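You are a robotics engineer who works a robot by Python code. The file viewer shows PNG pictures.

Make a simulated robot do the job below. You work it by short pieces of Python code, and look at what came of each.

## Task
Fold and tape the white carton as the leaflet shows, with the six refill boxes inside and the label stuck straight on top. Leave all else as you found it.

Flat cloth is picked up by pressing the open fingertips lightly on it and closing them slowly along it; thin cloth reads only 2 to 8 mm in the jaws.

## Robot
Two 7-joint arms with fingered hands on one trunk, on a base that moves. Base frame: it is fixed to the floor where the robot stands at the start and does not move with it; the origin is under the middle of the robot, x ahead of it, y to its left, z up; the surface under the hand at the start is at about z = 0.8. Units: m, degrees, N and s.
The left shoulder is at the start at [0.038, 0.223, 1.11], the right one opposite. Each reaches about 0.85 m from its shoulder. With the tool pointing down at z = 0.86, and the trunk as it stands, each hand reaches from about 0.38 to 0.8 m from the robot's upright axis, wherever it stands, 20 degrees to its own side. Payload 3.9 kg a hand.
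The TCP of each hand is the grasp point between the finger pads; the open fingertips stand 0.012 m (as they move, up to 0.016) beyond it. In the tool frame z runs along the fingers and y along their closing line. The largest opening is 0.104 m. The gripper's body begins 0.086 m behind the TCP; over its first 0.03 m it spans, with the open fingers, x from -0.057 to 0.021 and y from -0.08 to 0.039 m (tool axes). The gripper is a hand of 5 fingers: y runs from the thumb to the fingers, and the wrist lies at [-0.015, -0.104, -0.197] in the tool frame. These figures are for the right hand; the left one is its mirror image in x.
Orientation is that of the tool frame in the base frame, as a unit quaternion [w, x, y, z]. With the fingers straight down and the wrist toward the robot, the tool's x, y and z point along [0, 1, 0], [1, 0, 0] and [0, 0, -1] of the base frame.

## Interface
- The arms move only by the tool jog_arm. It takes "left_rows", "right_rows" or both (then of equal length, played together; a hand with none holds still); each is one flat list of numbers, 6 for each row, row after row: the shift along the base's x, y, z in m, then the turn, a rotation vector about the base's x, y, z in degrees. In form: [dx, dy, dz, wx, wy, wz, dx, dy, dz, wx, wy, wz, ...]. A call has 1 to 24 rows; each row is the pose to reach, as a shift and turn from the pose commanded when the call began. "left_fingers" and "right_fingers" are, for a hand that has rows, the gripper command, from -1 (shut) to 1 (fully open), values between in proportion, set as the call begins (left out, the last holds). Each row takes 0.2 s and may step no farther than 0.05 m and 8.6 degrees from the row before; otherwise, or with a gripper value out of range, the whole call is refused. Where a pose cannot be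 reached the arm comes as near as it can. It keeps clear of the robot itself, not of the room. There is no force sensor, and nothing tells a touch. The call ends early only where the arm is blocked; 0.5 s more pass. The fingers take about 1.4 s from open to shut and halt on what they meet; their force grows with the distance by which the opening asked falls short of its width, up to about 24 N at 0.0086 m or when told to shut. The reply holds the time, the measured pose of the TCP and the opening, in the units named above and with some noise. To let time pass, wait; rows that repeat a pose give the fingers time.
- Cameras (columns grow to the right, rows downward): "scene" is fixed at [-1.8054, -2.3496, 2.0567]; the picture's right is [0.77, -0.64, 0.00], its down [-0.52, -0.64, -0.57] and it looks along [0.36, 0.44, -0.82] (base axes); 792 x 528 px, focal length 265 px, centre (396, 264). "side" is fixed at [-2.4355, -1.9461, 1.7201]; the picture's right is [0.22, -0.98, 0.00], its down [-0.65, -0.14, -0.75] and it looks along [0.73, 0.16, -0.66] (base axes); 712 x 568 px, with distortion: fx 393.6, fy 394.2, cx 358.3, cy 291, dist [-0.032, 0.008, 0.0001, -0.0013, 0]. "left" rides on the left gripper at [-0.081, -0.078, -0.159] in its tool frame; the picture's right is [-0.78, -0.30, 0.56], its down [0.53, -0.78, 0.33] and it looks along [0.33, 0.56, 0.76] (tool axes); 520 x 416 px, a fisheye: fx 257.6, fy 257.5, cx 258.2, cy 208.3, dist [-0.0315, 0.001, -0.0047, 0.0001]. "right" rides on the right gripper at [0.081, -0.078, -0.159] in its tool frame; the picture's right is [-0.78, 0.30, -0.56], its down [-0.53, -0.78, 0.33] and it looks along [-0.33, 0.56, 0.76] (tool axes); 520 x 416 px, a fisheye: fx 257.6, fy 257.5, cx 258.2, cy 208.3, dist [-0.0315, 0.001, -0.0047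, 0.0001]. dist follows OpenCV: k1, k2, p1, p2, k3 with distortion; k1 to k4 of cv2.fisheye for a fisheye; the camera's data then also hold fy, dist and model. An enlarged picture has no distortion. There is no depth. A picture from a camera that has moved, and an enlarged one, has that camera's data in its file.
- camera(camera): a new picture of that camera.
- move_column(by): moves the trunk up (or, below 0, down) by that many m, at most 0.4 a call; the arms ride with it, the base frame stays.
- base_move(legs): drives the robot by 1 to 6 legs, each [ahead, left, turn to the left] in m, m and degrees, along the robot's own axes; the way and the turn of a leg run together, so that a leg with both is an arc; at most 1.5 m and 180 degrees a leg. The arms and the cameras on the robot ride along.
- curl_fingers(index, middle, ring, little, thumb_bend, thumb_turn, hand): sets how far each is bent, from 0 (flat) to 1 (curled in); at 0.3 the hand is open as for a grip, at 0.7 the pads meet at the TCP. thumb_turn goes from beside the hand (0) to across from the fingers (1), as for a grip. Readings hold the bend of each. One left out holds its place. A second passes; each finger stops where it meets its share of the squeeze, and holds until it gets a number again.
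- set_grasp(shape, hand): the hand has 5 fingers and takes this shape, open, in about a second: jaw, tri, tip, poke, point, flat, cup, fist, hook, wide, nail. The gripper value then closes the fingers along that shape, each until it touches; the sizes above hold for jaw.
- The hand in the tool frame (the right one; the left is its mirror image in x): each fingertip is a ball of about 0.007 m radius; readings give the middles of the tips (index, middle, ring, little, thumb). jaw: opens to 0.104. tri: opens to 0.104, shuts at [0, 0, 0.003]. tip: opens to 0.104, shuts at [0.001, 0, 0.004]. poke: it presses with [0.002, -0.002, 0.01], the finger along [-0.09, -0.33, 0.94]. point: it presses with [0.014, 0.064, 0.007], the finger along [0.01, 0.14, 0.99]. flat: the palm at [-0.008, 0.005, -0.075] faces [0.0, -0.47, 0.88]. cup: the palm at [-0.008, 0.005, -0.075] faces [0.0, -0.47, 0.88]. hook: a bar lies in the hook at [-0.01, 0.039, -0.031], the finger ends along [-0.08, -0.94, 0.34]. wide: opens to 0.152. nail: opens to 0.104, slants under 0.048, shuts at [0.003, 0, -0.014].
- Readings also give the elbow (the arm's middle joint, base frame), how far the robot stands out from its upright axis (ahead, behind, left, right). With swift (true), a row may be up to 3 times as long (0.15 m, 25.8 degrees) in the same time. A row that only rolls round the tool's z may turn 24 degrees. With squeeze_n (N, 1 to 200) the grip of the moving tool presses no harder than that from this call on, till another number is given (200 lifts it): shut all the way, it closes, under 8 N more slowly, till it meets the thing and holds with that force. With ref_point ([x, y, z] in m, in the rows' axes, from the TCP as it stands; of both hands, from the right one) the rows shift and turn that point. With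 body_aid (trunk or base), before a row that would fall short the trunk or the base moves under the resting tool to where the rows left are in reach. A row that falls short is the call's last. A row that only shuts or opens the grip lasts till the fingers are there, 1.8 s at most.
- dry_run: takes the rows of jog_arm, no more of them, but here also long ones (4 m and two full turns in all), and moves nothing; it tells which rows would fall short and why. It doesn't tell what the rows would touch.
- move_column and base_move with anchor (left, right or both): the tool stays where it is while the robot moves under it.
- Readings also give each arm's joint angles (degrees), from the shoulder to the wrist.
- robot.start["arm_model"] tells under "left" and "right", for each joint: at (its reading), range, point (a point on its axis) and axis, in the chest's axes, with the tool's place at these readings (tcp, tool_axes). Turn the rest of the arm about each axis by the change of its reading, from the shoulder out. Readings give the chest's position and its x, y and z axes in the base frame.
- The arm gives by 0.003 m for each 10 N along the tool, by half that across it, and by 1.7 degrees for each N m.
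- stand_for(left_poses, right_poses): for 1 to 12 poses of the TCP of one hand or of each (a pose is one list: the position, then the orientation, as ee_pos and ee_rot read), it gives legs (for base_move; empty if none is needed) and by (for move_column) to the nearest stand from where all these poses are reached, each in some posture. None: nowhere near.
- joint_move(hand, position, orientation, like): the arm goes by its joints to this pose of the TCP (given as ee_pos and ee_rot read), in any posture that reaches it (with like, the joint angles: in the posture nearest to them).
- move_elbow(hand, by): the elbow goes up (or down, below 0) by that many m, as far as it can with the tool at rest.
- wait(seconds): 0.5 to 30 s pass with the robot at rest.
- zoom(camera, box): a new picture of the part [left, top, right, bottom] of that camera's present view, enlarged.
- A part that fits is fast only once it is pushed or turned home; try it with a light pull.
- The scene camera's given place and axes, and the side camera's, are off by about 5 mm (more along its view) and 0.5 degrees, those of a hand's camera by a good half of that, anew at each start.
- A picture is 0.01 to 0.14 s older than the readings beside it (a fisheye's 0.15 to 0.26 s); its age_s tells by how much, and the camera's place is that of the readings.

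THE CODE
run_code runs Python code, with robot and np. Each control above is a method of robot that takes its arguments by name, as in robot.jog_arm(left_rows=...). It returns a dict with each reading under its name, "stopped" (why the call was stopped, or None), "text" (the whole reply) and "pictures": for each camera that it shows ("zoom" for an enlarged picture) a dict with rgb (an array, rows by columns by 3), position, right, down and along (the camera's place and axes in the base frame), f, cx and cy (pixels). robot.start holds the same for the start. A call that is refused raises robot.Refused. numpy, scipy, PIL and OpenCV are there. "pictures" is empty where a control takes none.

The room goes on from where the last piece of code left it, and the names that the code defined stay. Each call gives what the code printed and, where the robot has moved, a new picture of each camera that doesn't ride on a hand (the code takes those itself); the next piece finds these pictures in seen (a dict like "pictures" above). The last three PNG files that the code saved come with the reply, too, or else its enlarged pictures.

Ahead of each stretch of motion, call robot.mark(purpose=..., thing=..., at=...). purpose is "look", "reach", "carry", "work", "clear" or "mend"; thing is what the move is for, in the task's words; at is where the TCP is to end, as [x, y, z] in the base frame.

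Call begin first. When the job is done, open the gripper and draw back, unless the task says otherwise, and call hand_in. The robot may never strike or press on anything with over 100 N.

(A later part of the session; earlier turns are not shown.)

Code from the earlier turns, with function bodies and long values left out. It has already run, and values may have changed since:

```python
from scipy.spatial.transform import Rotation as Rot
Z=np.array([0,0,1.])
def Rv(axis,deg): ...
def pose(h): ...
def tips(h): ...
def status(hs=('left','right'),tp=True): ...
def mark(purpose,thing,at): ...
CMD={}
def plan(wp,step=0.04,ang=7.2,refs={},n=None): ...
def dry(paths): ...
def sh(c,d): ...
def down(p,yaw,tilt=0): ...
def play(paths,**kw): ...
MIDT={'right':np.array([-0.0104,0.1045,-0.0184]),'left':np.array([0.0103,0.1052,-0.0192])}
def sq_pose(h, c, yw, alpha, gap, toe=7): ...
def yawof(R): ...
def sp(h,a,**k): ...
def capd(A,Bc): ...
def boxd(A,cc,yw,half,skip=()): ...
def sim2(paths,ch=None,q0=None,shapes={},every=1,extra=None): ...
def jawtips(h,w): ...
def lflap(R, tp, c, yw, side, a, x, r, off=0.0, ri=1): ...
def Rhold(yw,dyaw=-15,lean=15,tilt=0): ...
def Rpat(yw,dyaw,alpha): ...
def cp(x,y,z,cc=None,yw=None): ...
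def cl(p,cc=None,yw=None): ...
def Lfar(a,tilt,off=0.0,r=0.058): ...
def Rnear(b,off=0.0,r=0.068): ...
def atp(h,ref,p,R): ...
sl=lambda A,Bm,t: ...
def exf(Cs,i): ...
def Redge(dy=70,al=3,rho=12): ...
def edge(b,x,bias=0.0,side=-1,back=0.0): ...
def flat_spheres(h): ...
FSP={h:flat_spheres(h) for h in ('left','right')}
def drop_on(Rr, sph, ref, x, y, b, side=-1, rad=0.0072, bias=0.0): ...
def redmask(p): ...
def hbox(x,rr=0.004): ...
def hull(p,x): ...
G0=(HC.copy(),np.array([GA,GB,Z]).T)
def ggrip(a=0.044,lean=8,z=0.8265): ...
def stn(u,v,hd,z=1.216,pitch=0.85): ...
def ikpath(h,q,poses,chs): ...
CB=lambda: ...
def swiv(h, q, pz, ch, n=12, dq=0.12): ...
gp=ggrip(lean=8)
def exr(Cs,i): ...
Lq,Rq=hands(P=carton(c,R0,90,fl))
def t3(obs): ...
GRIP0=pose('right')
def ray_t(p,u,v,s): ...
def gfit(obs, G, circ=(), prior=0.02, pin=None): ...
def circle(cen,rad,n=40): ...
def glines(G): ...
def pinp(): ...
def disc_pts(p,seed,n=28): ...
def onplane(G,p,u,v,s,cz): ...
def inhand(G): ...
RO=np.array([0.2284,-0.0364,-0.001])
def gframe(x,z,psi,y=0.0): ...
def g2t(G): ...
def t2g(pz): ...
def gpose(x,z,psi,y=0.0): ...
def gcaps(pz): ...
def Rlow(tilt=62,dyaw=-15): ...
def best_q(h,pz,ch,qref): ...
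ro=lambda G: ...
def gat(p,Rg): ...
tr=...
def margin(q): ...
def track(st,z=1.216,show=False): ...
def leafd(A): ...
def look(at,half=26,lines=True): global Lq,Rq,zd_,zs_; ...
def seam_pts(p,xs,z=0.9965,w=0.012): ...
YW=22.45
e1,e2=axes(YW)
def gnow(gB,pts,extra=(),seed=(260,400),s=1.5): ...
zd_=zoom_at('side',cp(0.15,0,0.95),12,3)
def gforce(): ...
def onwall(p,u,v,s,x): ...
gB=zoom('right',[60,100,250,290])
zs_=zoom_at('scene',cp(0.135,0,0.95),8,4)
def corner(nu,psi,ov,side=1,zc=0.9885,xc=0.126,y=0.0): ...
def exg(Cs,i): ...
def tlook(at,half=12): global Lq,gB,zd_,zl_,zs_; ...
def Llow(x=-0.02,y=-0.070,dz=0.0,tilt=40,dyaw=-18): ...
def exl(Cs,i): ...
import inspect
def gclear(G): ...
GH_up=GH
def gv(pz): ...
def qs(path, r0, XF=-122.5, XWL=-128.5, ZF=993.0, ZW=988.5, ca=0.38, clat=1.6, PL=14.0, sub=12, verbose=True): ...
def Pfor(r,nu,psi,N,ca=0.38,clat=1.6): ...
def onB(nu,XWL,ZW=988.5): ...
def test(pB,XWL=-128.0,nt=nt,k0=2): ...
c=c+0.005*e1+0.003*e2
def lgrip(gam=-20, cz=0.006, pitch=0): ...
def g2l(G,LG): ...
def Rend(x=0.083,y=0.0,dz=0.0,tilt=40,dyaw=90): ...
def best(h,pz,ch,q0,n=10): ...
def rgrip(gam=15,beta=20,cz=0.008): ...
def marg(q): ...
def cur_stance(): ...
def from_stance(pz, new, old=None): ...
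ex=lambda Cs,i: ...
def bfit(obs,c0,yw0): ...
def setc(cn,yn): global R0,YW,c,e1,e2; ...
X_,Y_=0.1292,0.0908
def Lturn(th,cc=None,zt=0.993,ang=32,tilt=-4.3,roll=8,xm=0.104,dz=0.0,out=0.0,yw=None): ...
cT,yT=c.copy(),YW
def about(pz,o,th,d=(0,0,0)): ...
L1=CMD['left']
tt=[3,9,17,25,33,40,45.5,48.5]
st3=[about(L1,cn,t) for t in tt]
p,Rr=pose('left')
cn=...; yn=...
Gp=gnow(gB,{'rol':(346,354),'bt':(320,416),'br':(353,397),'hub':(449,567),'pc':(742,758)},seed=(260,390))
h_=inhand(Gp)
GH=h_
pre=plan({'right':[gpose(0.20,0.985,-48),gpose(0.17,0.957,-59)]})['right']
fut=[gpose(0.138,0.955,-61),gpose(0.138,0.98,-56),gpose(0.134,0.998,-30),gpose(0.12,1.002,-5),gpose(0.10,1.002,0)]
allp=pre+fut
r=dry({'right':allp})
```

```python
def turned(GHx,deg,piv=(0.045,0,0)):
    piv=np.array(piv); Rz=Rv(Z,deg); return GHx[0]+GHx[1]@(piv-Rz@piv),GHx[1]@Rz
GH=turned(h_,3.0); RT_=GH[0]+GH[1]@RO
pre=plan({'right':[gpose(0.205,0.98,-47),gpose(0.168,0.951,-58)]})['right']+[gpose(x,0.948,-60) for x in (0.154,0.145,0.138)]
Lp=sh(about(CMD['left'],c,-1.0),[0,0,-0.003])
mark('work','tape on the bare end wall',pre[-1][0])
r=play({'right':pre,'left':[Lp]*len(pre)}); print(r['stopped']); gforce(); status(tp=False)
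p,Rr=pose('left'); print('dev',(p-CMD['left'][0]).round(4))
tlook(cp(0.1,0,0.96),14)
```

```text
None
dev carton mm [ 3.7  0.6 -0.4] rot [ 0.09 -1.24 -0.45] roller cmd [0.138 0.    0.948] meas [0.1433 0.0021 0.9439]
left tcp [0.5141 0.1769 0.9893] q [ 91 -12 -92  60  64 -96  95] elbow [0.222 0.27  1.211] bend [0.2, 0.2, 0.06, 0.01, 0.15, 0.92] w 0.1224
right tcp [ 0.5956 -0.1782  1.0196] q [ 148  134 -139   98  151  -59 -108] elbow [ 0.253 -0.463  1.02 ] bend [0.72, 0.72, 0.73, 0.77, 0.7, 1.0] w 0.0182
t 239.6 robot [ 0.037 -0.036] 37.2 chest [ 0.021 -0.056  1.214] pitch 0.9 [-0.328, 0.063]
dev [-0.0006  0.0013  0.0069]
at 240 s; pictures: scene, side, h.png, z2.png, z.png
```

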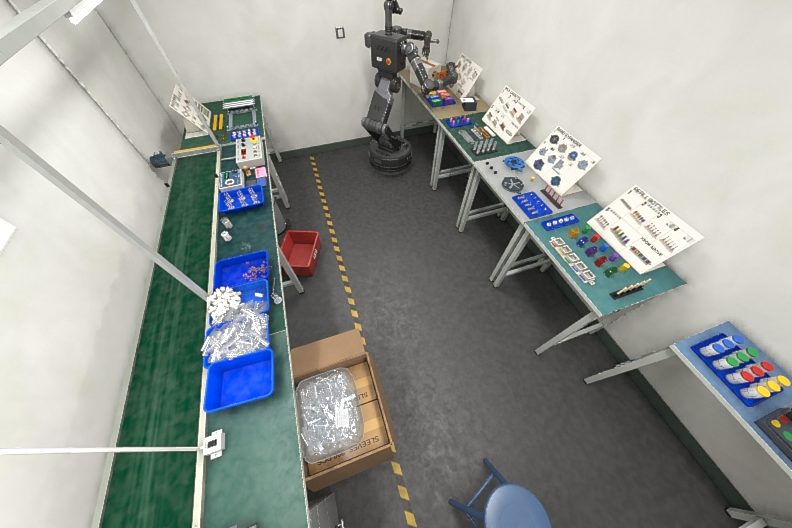

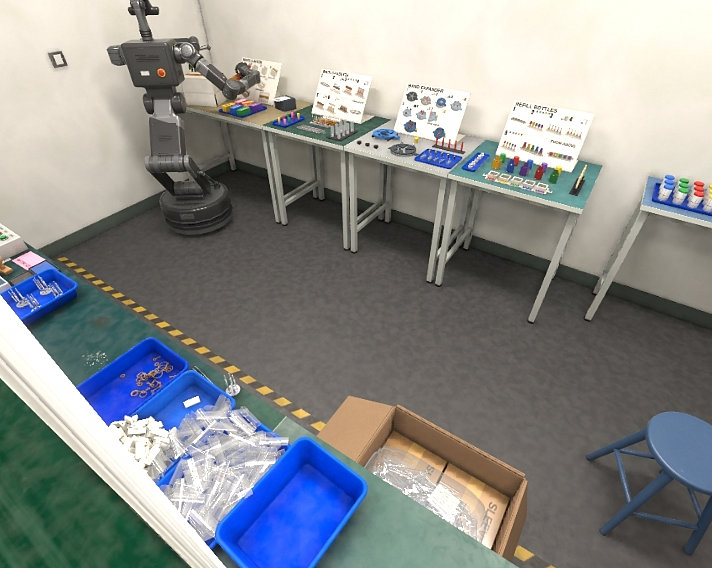

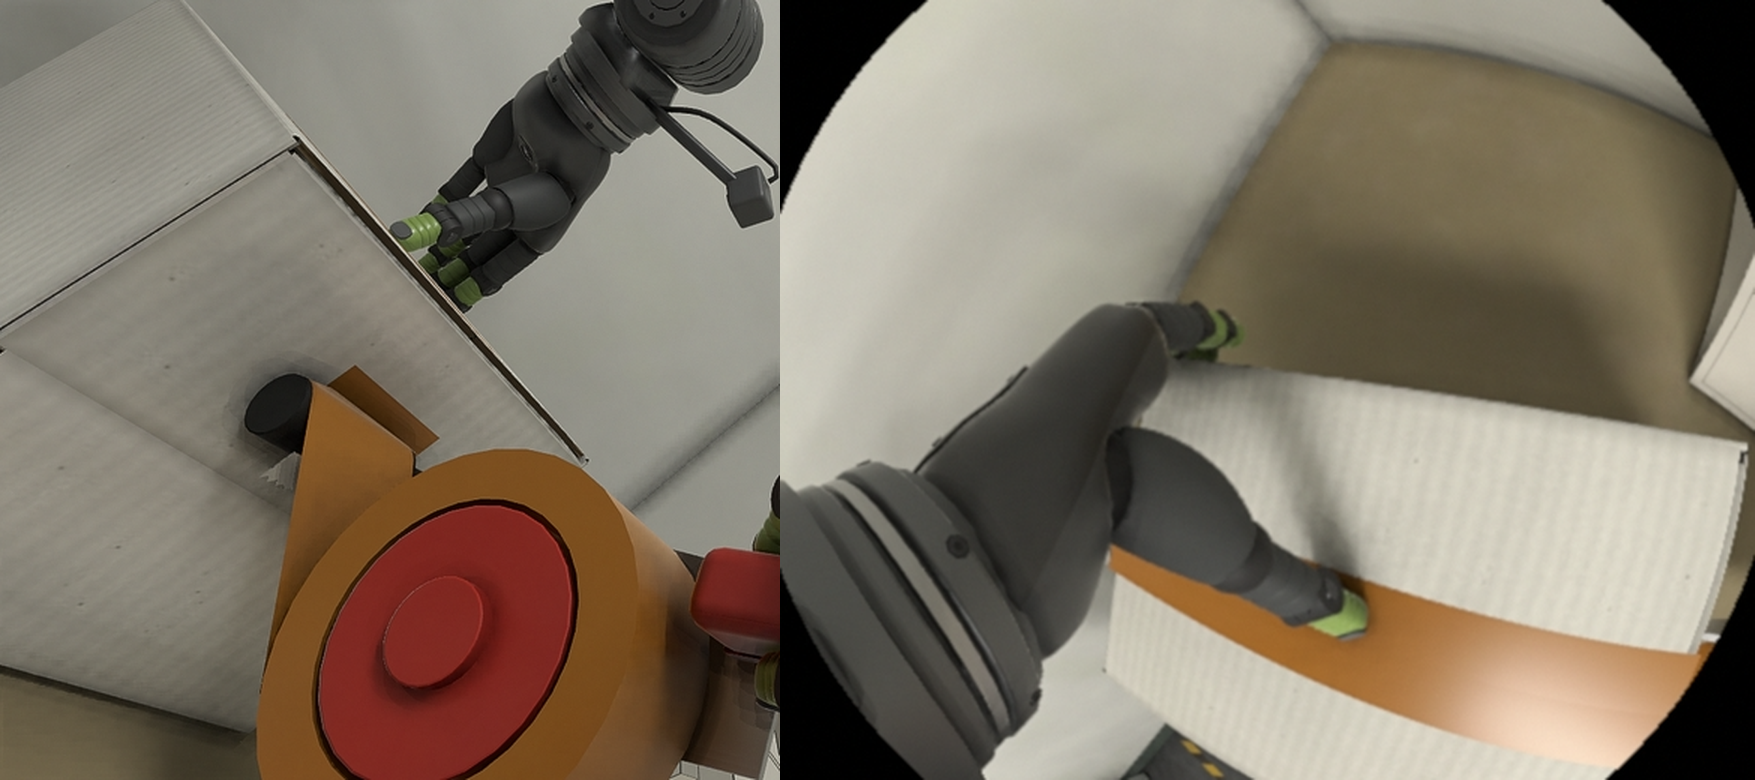

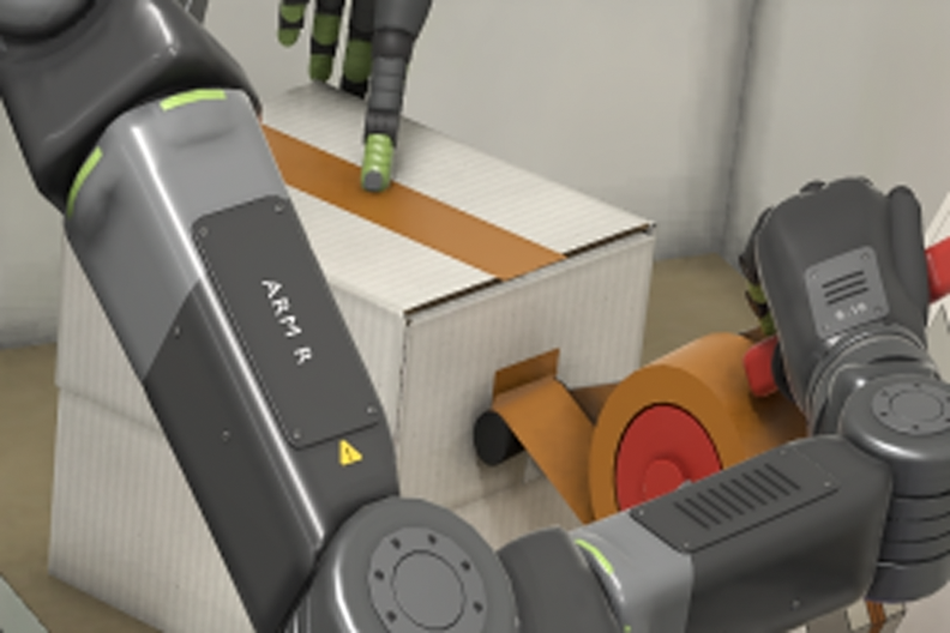

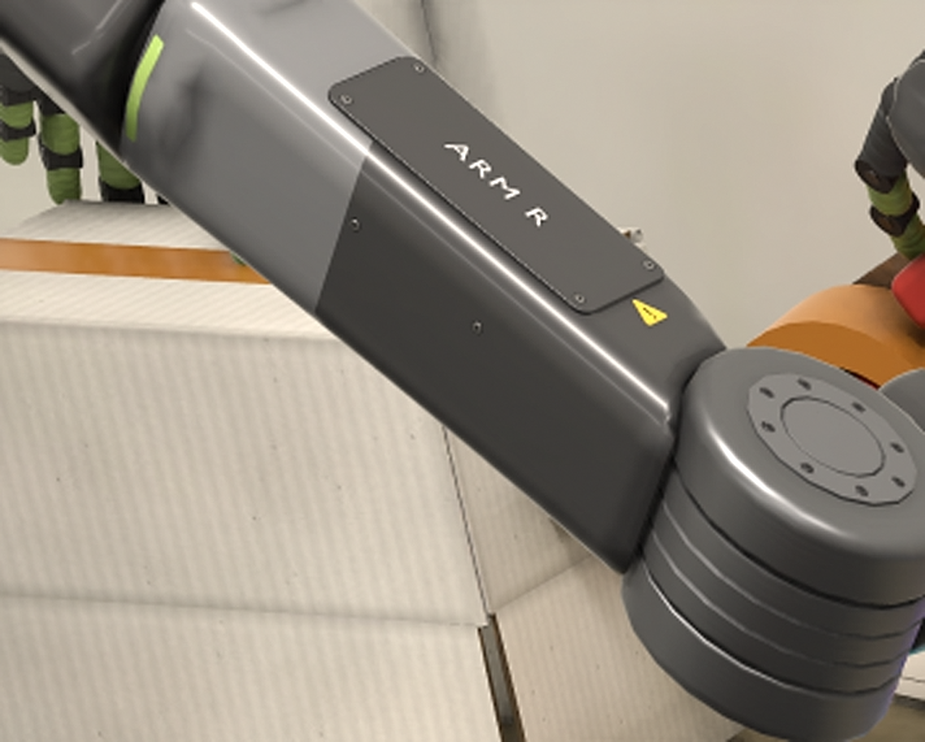

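```python
Gp=gnow(gB,{'rol':(278,404),'bt':(260,475),'br':(295,452),'hub':(431,631),'pc':(763,772)},seed=(245,440))
print('cross near',onwall(gB,293,151,1.5,0.1292).round(4),'far',onwall(gB,586,461,1.5,0.1292).round(4),'crease',onwall(gB,8,352,1.5,0.132).round(4))
print('tape top near',onwall(gB,356,365,1.5,0.132).round(4),'far',onwall(gB,439,439,1.5,0.132).round(4))
cn,yn=bfit([(gB,293,151,1.5,(X_,-Y_,0.989)),(gB,586,461,1.5,(X_,Y_,0.989)),(Lq,963,458,1.875,(X_,Y_,0.989)),(zs_,405,319,1.2,(X_,-Y_,0.989)),(zs_,653,230,1.2,(X_,Y_,0.989))],c,YW)
print(cl(cn),cl(tips('left')).round(4).tolist())
```

```text
res [0.1 0.6 0.5 0.2 1.3] [-0.  -0.4 -0.3 -0.1  0.2  0.4  0.4  0.5 -0.3 -0.3  0.3  0.3  0.1 -0.1 -0.1 -0.2 -0.5]
turn in hand [-5.5 -1.3  3.6] roller [ 0.1516 -0.0062  0.93  ] axes [[-0.82, -0.013, -0.572], [0.569, 0.094, -0.817], [0.064, -0.995, -0.07]]
cross near [ 0.1292 -0.0821  0.9873] far [0.1292 0.1029 0.9901] crease [ 0.132  -0.0784  0.8902]
tape top near [ 0.132  -0.0141  0.9511] far [0.132  0.0349 0.9505]
res [2.3 1.7 2.9 1.1 1.1] c [0.4843 0.1111] yaw 21.27
[0.0052 0.0052 0.9405] [[-0.089, 0.1156, 0.9811], [-0.1044, 0.1047, 0.9783], [-0.1302, 0.1061, 0.9956], [-0.135, 0.0832, 1.0153], [0.005, 0.0162, 0.9986]]
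at 240 s; pictures: none, as the robot has not moved
```

```python
GH=inhand(Gp); RT_=GH[0]+GH[1]@RO; GH_up2=GH
Gc=t2g(CMD['right']); print('cmd roller',cl(ro(Gc)).round(4),'axes',(Gc[1].T@np.array([e1,e2,Z]).T).round(3).tolist())
XC=0.133
up=[gpose(0.1458,z_,ps,y_) for z_,ps,y_ in ((0.940,-56,-0.006),(0.950,-56,-0.004),(0.961,-55.5,-0.002),(0.972,-55,0.0),(0.981,-54.5,0.001),(0.988,-54,0.002))]
crn=[corner(nu,psi,ov,1,zc=0.9875,xc=XC,y=0.003) for nu,psi,ov in ((12,-48,0.005),(26,-41,0.0048),(40,-34,0.0045),(54,-26.5,0.0042),(68,-19,0.004),(80,-11.5,0.004),(90,-5,0.004))]+[gpose(0.124,1.0015,0,0.003),gpose(0.118,1.0015,1,0.003)]
allp=up+crn
q1=sim2({'right':allp},every=2,extra=lambda Cs,i:capd(Cs['left'],gcaps(allp[i])))
```

```text
cmd roller [ 0.146  -0.0083  0.9339] axes [[-0.832, -0.02, -0.554], [0.55, 0.097, -0.829], [0.071, -0.995, -0.07]]
0 r [ 143  135 -137  104  150  -51 -103] e0.000 el[ 0.24 -0.48  1.03]  | 0.229 cam-fing (np.float64(0.154), 'thumb', 'roller')
2 r [ 142  133 -134  106  150  -50 -100] e0.000 el[ 0.24 -0.48  1.04]  | 0.221 cam-fing (np.float64(0.148), 'thumb', 'roller')
4 r [ 141  130 -131  108  150  -48  -97] e0.000 el[ 0.25 -0.49  1.05]  | 0.214 cam-fing (np.float64(0.144), 'thumb', 'roller')
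6 r [ 135  125 -125  113  146  -43  -91] e0.000 el[ 0.26 -0.5   1.08]  | 0.195 cam-fing (np.float64(0.143), 'thumb', 'roller')
8 r [ 121  116 -108  121  131  -37  -75] e0.000 el[ 0.29 -0.52  1.14]  | 0.155 cam-fing (np.float64(0.14), 'thumb', 'roller')
10 r [110 105 -89 129 106 -40 -47] e0.000 el[ 0.33 -0.5   1.19]  | 0.110 cam-fing (np.float64(0.117), 'cam', 'roll')
12 r [109  90 -82 132  88 -55 -27] e0.000 el[ 0.4  -0.46  1.22]  | 0.064 fore-fing (np.float64(0.087), 'cam', 'roll')
14 r [110  80 -81 133  82 -63 -19] e0.000 el[ 0.44 -0.42  1.24]  | 0.027 fore-fing (np.float64(0.064), 'cam', 'roll')
at 240 s; pictures: none, as the robot has not moved
```

```python
for i,t in enumerate((0.35,0.7)):
    pr_=up[i][0]+up[i][1]@RT_; Rr=sl(CMD['right'][1],up[i][1],t); up[i]=(pr_-Rr@RT_,Rr)
allp=up+crn[:-1]
mark('work','tape up the end wall and over the edge',allp[-1][0])
r=play({'right':allp}); print(r['stopped']); gforce(); status(tp=False)
p,Rr=pose('left'); print('dev',(p-CMD['left'][0]).round(4))
tlook(cp(0.1,0,0.96),14)
```

```text
None
dev carton mm [3.9 0.8 2.1] rot [ 0.33 -1.97  0.15] roller cmd [0.124  0.003  1.0015] meas [0.1344 0.0048 1.0029]
left tcp [0.5137 0.1767 0.9884] q [ 91 -12 -92  60  64 -96  95] elbow [0.222 0.27  1.212] bend [0.2, 0.21, 0.06, 0.01, 0.14, 0.91] w 0.1242
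right tcp [ 0.5406 -0.0211  1.1891] q [116  82 -85 132  84 -63 -22] elbow [ 0.427 -0.428  1.243] bend [0.73, 0.72, 0.73, 0.77, 0.7, 1.0] w 0.0171
t 243.0 robot [ 0.037 -0.036] 37.2 chest [ 0.021 -0.055  1.213] pitch 0.9 [-0.328, 0.063]
dev [-0.0011  0.0011  0.006 ]
at 243 s; pictures: scene, side, h.png, z2.png, z.png
```

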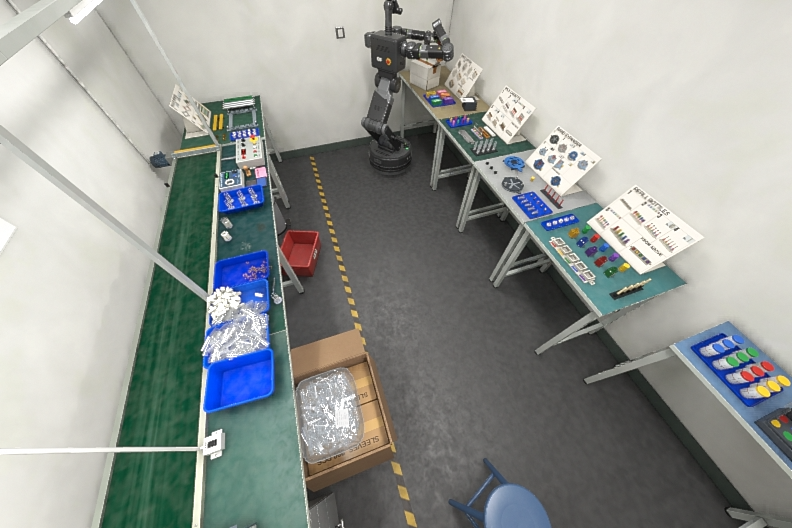

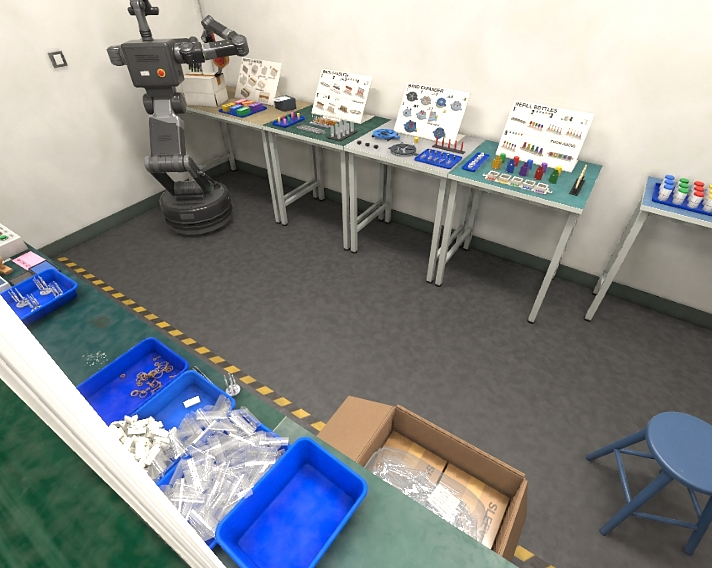

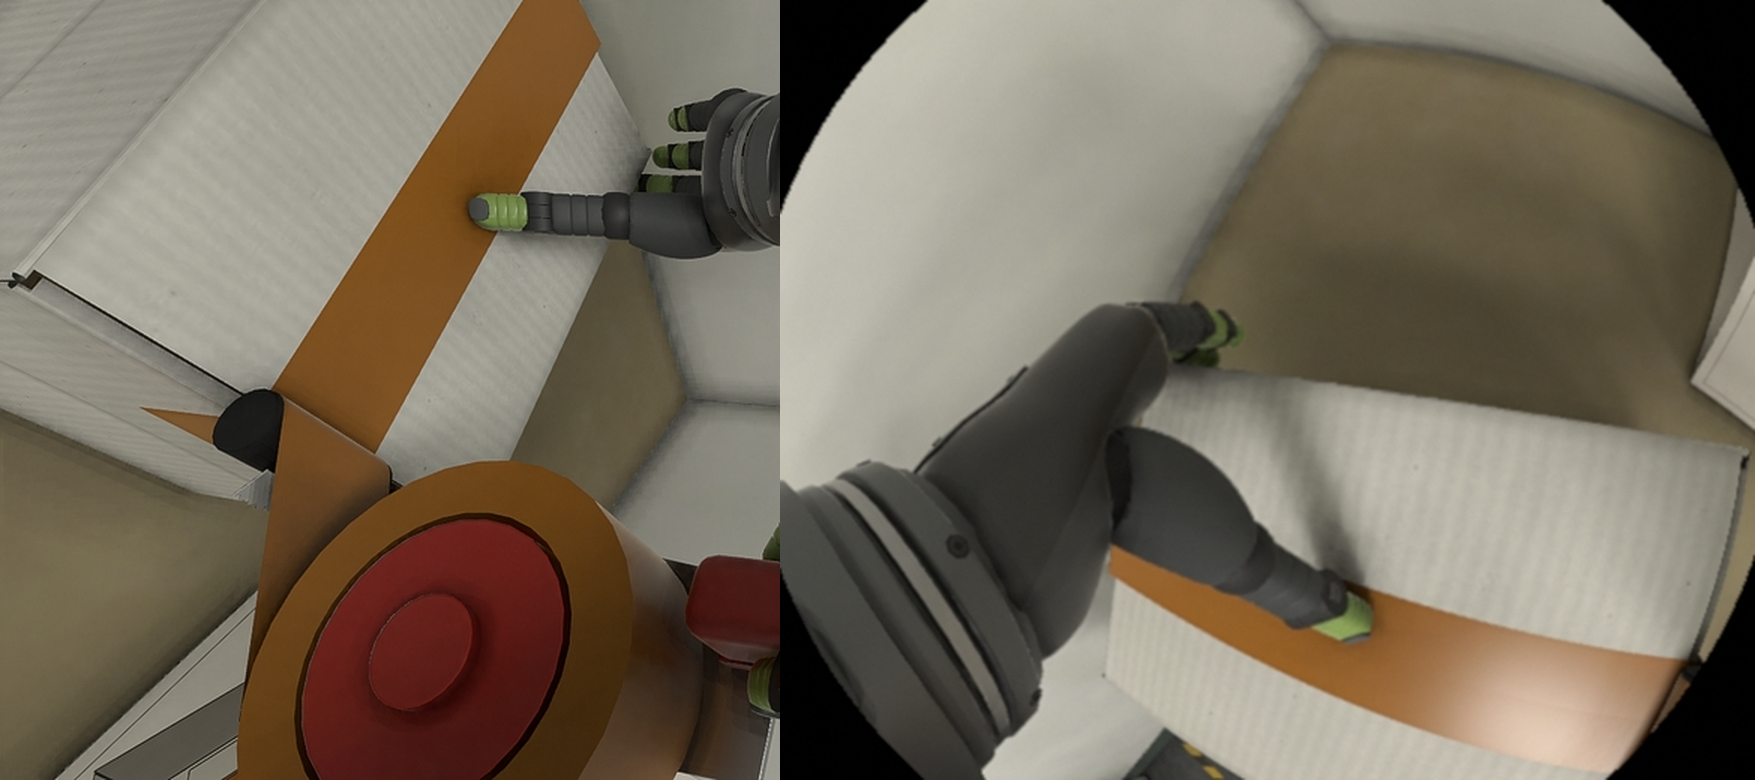

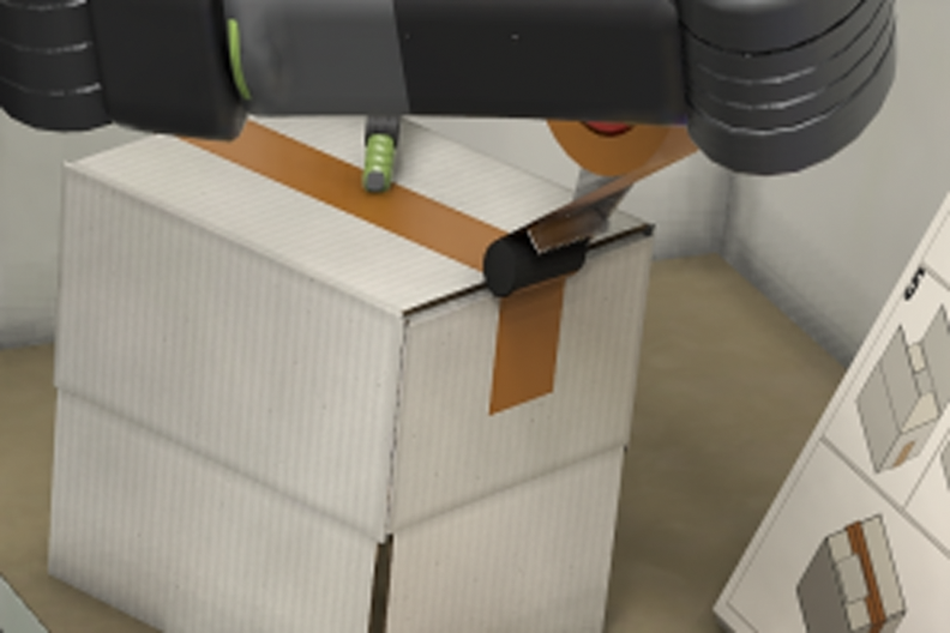

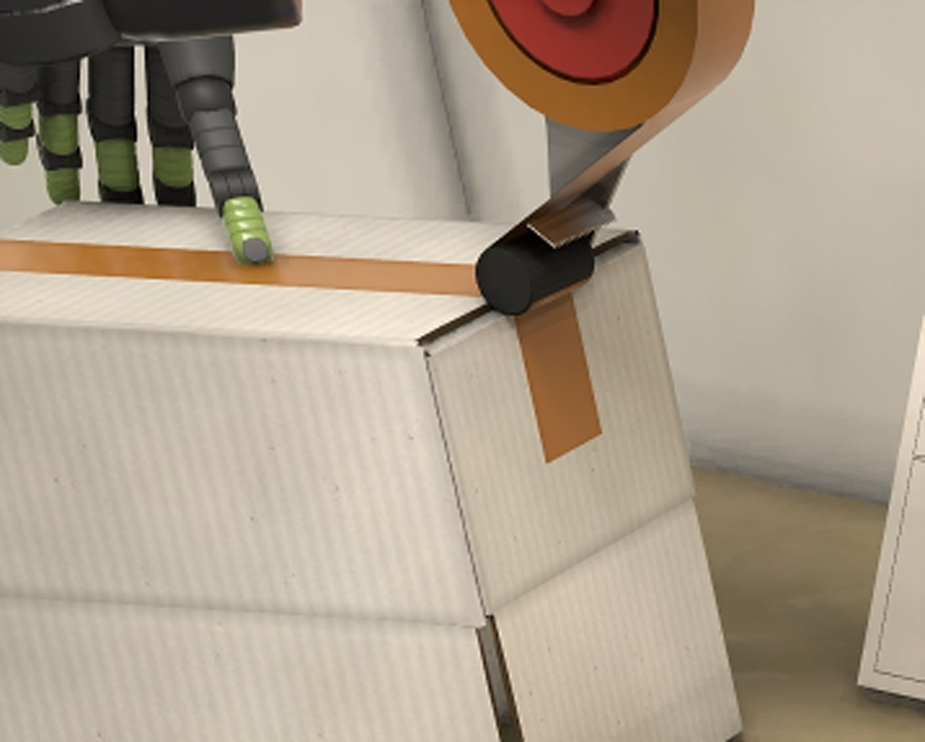

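```python
GH_prev=GH
Gp=gnow(gB,{'rol':(247,421),'bt':(233,494),'br':(267,471),'hub':(421,652),'pc':(757,779)},seed=(235,450))
GH=inhand(Gp); RT_=GH[0]+GH[1]@RO
Gc=t2g(CMD['right']); print('cmd roller',cl(ro(Gc)).round(4),'axes',(Gc[1].T@np.array([e1,e2,Z]).T).round(3).tolist())
print('tips in gun',((tips('right')-Gp[0])@Gp[1]).round(4).tolist()); print('tool axes in gun',GH[1].round(2).tolist(),'tcp in gun',(-GH[1].T@GH[0]).round(4))
print('G0',G0[0].round(4),G0[1].round(3).tolist()); print('gp R',gp[1].round(3).tolist()); print(type(tr),[ (w[0].round(3)) for w in (tr if isinstance(tr,list) else tr['right'])])
for h in ('left','right'):
    pz=sq_pose(h,c,YW,0,0.03); print(h,pz[0].round(3),pz[1].round(2).tolist())
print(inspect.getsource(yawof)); print(FSP if 'FSP' in globals() else '', MIDT)
```

```text
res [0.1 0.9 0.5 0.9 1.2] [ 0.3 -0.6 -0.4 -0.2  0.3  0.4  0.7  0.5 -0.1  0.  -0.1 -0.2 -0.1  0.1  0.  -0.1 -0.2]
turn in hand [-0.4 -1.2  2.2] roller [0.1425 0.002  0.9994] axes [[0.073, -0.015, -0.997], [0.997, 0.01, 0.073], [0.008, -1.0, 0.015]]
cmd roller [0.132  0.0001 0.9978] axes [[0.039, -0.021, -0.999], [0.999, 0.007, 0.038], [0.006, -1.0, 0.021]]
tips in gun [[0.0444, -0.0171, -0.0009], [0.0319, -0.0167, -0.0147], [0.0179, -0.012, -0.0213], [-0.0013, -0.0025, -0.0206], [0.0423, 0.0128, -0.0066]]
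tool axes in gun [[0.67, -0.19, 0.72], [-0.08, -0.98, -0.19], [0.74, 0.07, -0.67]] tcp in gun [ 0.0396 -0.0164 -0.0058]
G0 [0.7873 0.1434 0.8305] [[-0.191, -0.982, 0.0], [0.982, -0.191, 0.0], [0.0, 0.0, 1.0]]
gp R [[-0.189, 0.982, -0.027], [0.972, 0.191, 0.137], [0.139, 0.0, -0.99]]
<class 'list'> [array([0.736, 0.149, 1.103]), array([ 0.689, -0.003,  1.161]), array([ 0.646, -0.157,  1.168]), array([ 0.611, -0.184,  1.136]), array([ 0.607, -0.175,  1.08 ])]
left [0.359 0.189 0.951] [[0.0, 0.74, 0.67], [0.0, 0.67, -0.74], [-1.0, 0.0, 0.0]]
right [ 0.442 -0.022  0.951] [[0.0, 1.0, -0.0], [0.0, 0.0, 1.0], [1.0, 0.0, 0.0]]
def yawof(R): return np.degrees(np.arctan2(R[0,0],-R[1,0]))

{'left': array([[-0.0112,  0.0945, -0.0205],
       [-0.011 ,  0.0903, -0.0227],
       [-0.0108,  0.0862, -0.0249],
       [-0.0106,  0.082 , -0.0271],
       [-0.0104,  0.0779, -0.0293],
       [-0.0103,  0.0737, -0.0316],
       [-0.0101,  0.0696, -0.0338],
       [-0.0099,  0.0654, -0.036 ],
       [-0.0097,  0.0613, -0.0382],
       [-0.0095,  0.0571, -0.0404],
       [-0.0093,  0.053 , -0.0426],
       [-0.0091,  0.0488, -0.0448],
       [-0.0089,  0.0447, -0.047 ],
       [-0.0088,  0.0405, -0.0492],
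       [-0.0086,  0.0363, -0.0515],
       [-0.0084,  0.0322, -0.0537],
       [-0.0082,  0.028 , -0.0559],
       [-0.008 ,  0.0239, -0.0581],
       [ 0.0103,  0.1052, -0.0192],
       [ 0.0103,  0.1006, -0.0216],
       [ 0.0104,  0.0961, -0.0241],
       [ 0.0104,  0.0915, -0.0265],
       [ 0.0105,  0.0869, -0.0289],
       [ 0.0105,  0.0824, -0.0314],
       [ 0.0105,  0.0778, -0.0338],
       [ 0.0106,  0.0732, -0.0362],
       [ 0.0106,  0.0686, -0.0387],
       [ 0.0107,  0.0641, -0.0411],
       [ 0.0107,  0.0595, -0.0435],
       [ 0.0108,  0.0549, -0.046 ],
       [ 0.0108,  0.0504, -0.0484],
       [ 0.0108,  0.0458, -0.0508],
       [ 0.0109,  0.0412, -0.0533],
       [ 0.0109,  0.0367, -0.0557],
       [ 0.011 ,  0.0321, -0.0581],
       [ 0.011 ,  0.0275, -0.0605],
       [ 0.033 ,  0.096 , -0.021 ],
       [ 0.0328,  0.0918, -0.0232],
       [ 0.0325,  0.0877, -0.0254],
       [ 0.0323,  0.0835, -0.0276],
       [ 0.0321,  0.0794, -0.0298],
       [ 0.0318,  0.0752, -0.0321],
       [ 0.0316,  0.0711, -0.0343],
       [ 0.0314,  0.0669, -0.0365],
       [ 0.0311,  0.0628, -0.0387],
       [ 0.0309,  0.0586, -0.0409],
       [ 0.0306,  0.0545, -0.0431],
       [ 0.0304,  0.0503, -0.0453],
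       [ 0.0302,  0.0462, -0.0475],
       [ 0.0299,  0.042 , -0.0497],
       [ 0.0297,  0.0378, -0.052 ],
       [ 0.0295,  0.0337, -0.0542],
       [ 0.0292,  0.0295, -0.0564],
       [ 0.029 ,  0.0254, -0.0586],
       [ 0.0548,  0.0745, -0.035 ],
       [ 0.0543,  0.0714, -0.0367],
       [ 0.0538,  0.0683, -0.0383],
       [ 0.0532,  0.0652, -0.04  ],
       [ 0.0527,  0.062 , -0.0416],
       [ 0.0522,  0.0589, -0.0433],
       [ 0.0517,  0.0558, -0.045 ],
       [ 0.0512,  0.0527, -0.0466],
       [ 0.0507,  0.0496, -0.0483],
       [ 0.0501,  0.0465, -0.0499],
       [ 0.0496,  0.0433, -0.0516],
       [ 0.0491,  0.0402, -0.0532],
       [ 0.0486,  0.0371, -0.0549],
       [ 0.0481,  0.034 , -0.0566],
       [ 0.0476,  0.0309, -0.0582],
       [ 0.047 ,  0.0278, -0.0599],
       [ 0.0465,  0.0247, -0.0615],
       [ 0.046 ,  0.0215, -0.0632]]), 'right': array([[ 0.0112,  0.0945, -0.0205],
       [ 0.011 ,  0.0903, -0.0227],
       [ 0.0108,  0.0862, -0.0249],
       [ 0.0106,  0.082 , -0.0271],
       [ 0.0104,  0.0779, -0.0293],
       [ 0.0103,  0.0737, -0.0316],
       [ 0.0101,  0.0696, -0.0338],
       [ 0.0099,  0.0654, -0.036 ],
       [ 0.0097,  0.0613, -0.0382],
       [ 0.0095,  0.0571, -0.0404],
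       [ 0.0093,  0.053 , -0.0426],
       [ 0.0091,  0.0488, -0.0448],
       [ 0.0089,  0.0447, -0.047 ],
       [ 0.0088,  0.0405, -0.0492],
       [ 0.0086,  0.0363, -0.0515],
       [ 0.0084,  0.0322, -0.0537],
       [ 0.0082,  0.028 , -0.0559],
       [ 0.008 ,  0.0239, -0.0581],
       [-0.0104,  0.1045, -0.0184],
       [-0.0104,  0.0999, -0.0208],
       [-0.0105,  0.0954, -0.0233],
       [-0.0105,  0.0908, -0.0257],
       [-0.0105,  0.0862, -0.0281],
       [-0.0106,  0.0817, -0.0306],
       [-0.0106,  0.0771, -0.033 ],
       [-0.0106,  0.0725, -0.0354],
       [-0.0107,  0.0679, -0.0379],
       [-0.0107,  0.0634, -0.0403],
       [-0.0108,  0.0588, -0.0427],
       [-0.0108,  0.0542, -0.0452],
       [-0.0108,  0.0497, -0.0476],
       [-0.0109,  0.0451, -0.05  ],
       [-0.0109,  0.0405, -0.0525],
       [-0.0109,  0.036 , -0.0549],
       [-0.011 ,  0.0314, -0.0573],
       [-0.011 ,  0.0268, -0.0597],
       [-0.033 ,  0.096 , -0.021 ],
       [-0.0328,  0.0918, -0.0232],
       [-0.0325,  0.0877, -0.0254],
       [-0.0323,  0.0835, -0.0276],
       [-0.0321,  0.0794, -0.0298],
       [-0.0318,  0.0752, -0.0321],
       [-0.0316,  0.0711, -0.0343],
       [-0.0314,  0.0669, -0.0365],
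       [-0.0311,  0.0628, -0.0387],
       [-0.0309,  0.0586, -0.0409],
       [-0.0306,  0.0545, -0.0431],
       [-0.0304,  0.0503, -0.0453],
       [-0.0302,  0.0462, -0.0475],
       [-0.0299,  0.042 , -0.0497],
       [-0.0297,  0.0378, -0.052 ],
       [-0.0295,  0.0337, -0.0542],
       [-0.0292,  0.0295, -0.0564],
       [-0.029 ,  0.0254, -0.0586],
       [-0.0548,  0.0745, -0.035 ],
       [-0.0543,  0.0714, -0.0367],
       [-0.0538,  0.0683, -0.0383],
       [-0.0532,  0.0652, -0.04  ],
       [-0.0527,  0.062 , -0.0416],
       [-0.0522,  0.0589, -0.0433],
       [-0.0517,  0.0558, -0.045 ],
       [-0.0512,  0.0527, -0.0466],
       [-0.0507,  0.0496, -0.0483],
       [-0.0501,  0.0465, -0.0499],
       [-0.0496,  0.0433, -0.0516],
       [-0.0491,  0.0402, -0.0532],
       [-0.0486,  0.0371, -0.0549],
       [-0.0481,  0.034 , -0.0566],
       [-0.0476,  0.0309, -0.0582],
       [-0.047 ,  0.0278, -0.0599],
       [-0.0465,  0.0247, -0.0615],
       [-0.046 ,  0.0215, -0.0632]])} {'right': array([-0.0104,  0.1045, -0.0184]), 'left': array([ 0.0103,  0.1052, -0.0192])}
at 243 s; pictures: none, as the robot has not moved
```

```python
fin=[gpose(x,z_,ps,0.001) for x,z_,ps in ((0.137,1.002,-4),(0.133,1.005,-5),(0.127,1.005,-6),(0.120,1.003,-7),(0.113,1.0015,-7),(0.108,1.0015,-7))]
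GA0=G0[1][:,0]; SH=np.array([-0.018,0,0]); flatR=(GRIP0[0]+SH,gp[1])
hovR=(np.array([*(flatR[0]+0.055*GA0)[:2],0.995]),gp[1])
keep=dict(CMD); CMD['right']=fin[-1]
wR=[sh(fin[-1],[0,0,0.02]),(np.array([0.60,-0.01,1.225]),sl(fin[-1][1],hovR[1],0.25)),(np.array([0.68,0.08,1.18]),sl(fin[-1][1],hovR[1],0.62)),(np.array([0.735,0.19,1.07]),sl(fin[-1][1],hovR[1],0.93)),hovR]
pR=plan({'right':wR})['right']; CMD.update(keep)
L0=CMD['left']; parkL=(np.array([0.33,0.235,1.06]),sl(L0[1],sq_pose('left',c,YW,30,0.03)[1],0.8))
pL=plan({'left':[sh(L0,[0,0,0.04]),(np.array([0.43,0.215,1.06]),sl(L0[1],parkL[1],0.5)),parkL]})['left']
pRR=fin+pR; n=len(pRR); pLL=[L0]*3+pL; pLL=pLL+[pLL[-1]]*(n-len(pLL)); print(n,len(pL))
HB=np.array([0.132,0.093,0.097])
ex=lambda Cs,i:(capd(Cs['left'],gcaps(pRR[i])),boxd(Cs['left'],cp(0,0,0.897),YW,HB),boxd(gcaps(pRR[i]),cp(0,0,0.897),YW,HB),boxd(Cs['right'],cp(0,0,0.897),YW,HB),leafd({**Cs['right'],**gcaps(pRR[i])}))
q1=sim2({'left':pLL,'right':pRR},extra=ex,every=2)
arc=[(np.array([*(flatR[0]+d*GA0)[:2],z_]),gp[1]) for d,z_ in ((0.055,0.95),(0.02,0.89),(0,0.826))]
q2=sim2({'right':arc},q0=q1,extra=lambda Cs,i:boxd(Cs['right'],cp(0,0,0.897),YW,HB))
```

```text
23 12
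0 l [ 90 -13 -93  59  63 -96  96] e0.000 el[0.22 0.26 1.21] r [114  91 -85 133  88 -54 -26] e0.000 el[ 0.39 -0.46  1.22]  | 0.063 fore-fing ((np.float64(0.086), 'cam', 'roll'), (-0.02, 'fing'), (-0.004, 'roller'), (0.195, 'thumb'), np.float64(0.20199309704096785))
2 l [ 90 -13 -93  59  63 -96  96] e0.000 el[0.22 0.26 1.21] r [114  92 -86 133  88 -53 -25] e0.000 el[ 0.39 -0.47  1.22]  | 0.061 fore-fing ((np.float64(0.081), 'cam', 'roll'), (-0.02, 'fing'), (-0.002, 'roller'), (0.194, 'thumb'), np.float64(0.20433127720766187))
4 l [ 95 -12 -90  61  65 -99  95] e0.000 el[0.22 0.27 1.23] r [113  91 -86 134  86 -51 -22] e0.000 el[ 0.4  -0.46  1.22]  | 0.052 cam-fing ((np.float64(0.096), 'cam', 'roll'), (0.028, 'fing'), (-0.007, 'neck'), (0.186, 'thumb'), np.float64(0.20585862364280128))
6 l [ 93   5 -83  84  66 -95 107] e0.000 el[0.17 0.35 1.23] r [115  89 -85 133  87 -53 -21] e0.000 el[ 0.4  -0.45  1.22]  | 0.088 cam-fing ((np.float64(0.144), 'thumb', 'neck'), (0.043, 'fing'), (0.009, 'neck'), (0.2, 'thumb'), np.float64(0.21550113871303023))
8 l [ 88  19 -78 101  65 -88 115] e0.000 el[0.11 0.41 1.2 ] r [116  83 -84 126  83 -58  -8] e0.000 el[ 0.43 -0.43  1.24]  | 0.167 cam-palm ((np.float64(0.161), 'thumb', 'roller'), (0.043, 'fing'), (0.033, 'neck'), (0.219, 'thumb'), np.float64(0.20893180973174985))
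10 l [ 81  33 -74 116  62 -79 121] e0.000 el[0.04 0.45 1.17] r [115  77 -85 119  77 -62   6] e0.000 el[ 0.45 -0.41  1.25]  | 0.260 cam-palm ((np.float64(0.192), 'thumb', 'roller'), (0.046, 'fing'), (0.042, 'neck'), (0.219, 'thumb'), np.float64(0.19316349851942138))
12 l [ 72  47 -69 127  58 -65 125] e0.000 el[-0.04  0.46  1.14] r [113  68 -87 111  71 -65  21] e0.000 el[ 0.47 -0.37  1.27]  | 0.296 cam-cam ((np.float64(0.235), 'fing', 'roller'), (0.054, 'fing'), (0.039, 'neck'), (0.203, 'thumb'), np.float64(0.1717149074967898))
14 l [ 64  56 -67 133  55 -54 128] e0.000 el[-0.1   0.46  1.13] r [110  58 -90 100  66 -67  36] e0.000 el[ 0.49 -0.31  1.27]  | 0.313 thumb-cam ((np.float64(0.26), 'fing', 'neck'), (0.06, 'fing'), (0.049, 'neck'), (0.181, 'thumb'), np.float64(0.15177510954273024))
16 l [ 64  56 -67 133  55 -54 128] e0.000 el[-0.1   0.46  1.13] r [106  48 -91  87  64 -68  48] e0.000 el[ 0.51 -0.25  1.27]  | 0.311 thumb-cam ((np.float64(0.259), 'fing', 'roll'), (0.06, 'fing'), (0.052, 'roll'), (0.164, 'thumb'), np.float64(0.1480686863141351))
18 l [ 64  56 -67 133  55 -54 128] e0.000 el[-0.1   0.46  1.13] r [100  36 -92  71  64 -67  58] e0.000 el[ 0.51 -0.19  1.25]  | 0.317 fing-cam ((np.float64(0.258), 'fing', 'roll'), (0.06, 'fing'), (0.062, 'roll'), (0.15, 'thumb'), np.float64(0.14172604160208077))
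20 l [ 64  56 -67 133  55 -54 128] e0.000 el[-0.1   0.46  1.13] r [ 94  24 -93  53  64 -63  61] e0.000 el[ 0.5  -0.12  1.23]  | 0.304 thumb-fore ((np.float64(0.274), 'fing', 'roll'), (0.06, 'fing'), (0.092, 'roll'), (0.151, 'thumb'), np.float64(0.13488727732112726))
22 l [ 64  56 -67 133  55 -54 128] e0.000 el[-0.1   0.46  1.13] r [ 89  16 -92  38  65 -59  59] e0.000 el[ 0.48 -0.07  1.2 ]  | 0.273 thumb-fore ((np.float64(0.291), 'fing', 'roll'), (0.06, 'fing'), (0.11, 'roll'), (0.143, 'elbow'), np.float64(0.1433610575892778))
0 r [ 85  15 -93  36  64 -54  60] e0.000 el[ 0.48 -0.07  1.18]  | 0.259 thumb-fore (0.117, 'fore')
1 r [ 80  20 -95  40  61 -49  63] e0.000 el[ 0.49 -0.1   1.15]  | 0.274 thumb-fore (0.065, 'fore')
2 r [ 74  19 -95  34  61 -41  62] e0.000 el[ 0.48 -0.09  1.12]  | 0.272 thumb-elbow (0.011, 'fore')
at 243 s; pictures: none, as the robot has not moved
```

```python
parkL=down([0.43,0.205,1.05],35,12)
pL=plan({'left':[sh(L0,[0,0,0.035]),parkL]})['left']
pLL=[L0]*3+pL; pLL=pLL+[pLL[-1]]*(n-len(pLL)); print(n,len(pL))
q1=sim2({'left':pLL,'right':pRR},extra=ex,every=3)
r=dry({'left':pLL,'right':pRR})
```

```text
23 8
0 l [ 90 -13 -93  59  63 -96  96] e0.000 el[0.22 0.26 1.21] r [114  91 -85 133  88 -54 -26] e0.000 el[ 0.39 -0.46  1.22]  | 0.063 fore-fing ((np.float64(0.086), 'cam', 'roll'), (-0.02, 'fing'), (-0.004, 'roller'), (0.195, 'thumb'), np.float64(0.20199309704096785))
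3 l [ 92 -13 -92  59  64 -97  96] e0.000 el[0.22 0.26 1.22] r [114  92 -86 134  87 -51 -24] e0.000 el[ 0.39 -0.47  1.22]  | 0.055 fore-fing ((np.float64(0.082), 'cam', 'roll'), (-0.006, 'fing'), (-0.005, 'neck'), (0.19, 'thumb'), np.float64(0.20439140917676868))
6 l [ 97  -1 -91  84  60 -97  98] e0.000 el[0.19 0.32 1.25] r [115  89 -85 133  87 -53 -21] e0.000 el[ 0.4  -0.45  1.22]  | 0.035 cam-fing ((np.float64(0.08), 'cam', 'roll'), (0.045, 'thumb'), (0.009, 'neck'), (0.2, 'thumb'), np.float64(0.21550113871303023))
9 l [ 98  12 -95 109  49 -90  98] e0.000 el[0.14 0.38 1.25] r [116  80 -85 122  80 -60  -1] e0.000 el[ 0.44 -0.42  1.25]  | 0.153 cam-cam ((np.float64(0.13), 'cam', 'roll'), (0.042, 'thumb'), (0.039, 'neck'), (0.22, 'thumb'), np.float64(0.2013582898238624))
12 l [ 99  14 -96 112  47 -89  98] e0.000 el[0.14 0.39 1.25] r [113  68 -87 111  71 -65  21] e0.000 el[ 0.47 -0.37  1.27]  | 0.130 cam-cam ((np.float64(0.142), 'fing', 'roller'), (0.042, 'thumb'), (0.039, 'neck'), (0.203, 'thumb'), np.float64(0.1717149074967898))
15 l [ 99  14 -96 112  47 -89  98] e0.000 el[0.14 0.39 1.25] r [108  53 -91  94  65 -68  42] e0.000 el[ 0.5  -0.28  1.27]  | 0.149 cam-cam ((np.float64(0.138), 'palm', 'roll'), (0.042, 'thumb'), (0.054, 'roll'), (0.173, 'thumb'), np.float64(0.14772149242367338))
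18 l [ 99  14 -96 112  47 -89  98] e0.000 el[0.14 0.39 1.25] r [100  36 -92  71  64 -67  58] e0.000 el[ 0.51 -0.19  1.25]  | 0.160 cam-fore ((np.float64(0.14), 'fing', 'roll'), (0.042, 'thumb'), (0.062, 'roll'), (0.15, 'thumb'), np.float64(0.14172604160208077))
21 l [ 99  14 -96 112  47 -89  98] e0.000 el[0.14 0.39 1.25] r [ 91  19 -92  43  65 -60  60] e0.000 el[ 0.49 -0.09  1.21]  | 0.101 cam-elbow ((np.float64(0.192), 'fing', 'roll'), (0.042, 'thumb'), (0.105, 'roll'), (0.153, 'elbow'), np.float64(0.1402281441475986))
22 l [ 99  14 -96 112  47 -89  98] e0.000 el[0.14 0.39 1.25] r [ 89  16 -92  38  65 -59  59] e0.000 el[ 0.48 -0.07  1.2 ]  | 0.086 cam-elbow ((np.float64(0.2), 'fing', 'roll'), (0.042, 'thumb'), (0.11, 'roll'), (0.143, 'elbow'), np.float64(0.1433610575892778))
dry: every row is in reach
at 243 s; pictures: scene, side
```

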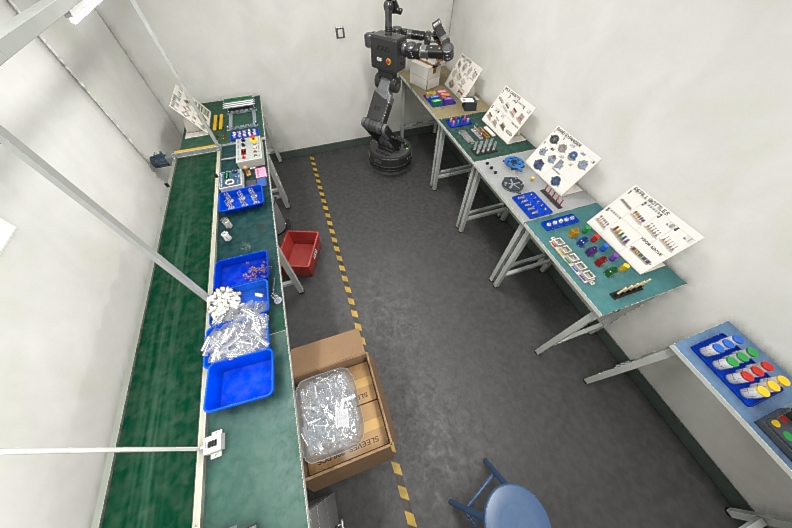

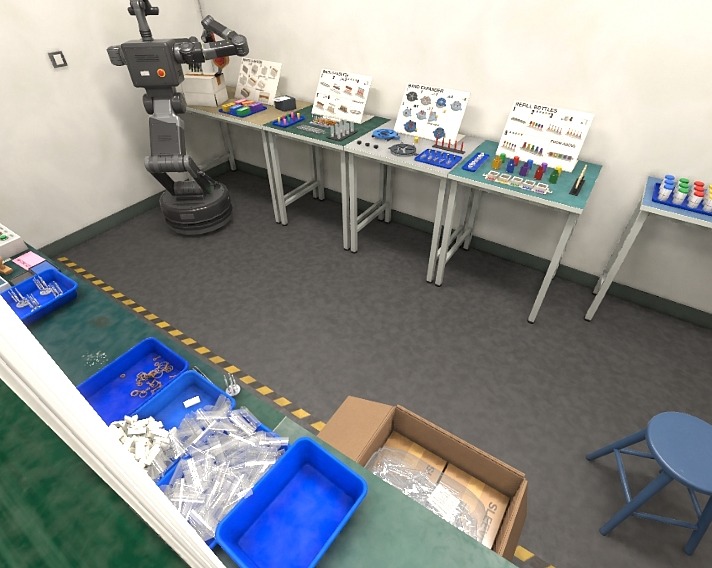

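```python
mark('work','tape over the edge onto the first strip',fin[-1][0])
r=play({'right':fin}); print(r['stopped']); gforce(); status(tp=False)
tlook(cp(0.1,0,0.96),14)
```

```text
None
dev carton mm [ 0.5  0.4 -0.3] rot [ 0.01  0.34 -0.06] roller cmd [0.108  0.001  1.0015] meas [0.1074 0.0015 1.0014]
left tcp [0.5139 0.1764 0.988 ] q [ 91 -12 -92  60  64 -96  96] elbow [0.224 0.268 1.213] bend [0.2, 0.21, 0.06, 0.01, 0.13, 0.9] w 0.1252
right tcp [ 0.5383 -0.0249  1.1861] q [112  90 -86 134  85 -51 -21] elbow [ 0.398 -0.455  1.221] bend [0.72, 0.72, 0.74, 0.77, 0.7, 1.0] w 0.0176
t 244.6 robot [ 0.037 -0.036] 37.2 chest [ 0.021 -0.055  1.213] pitch 0.9 [-0.328, 0.063]
at 245 s; pictures: scene, side, h.png, z2.png, z.png
```

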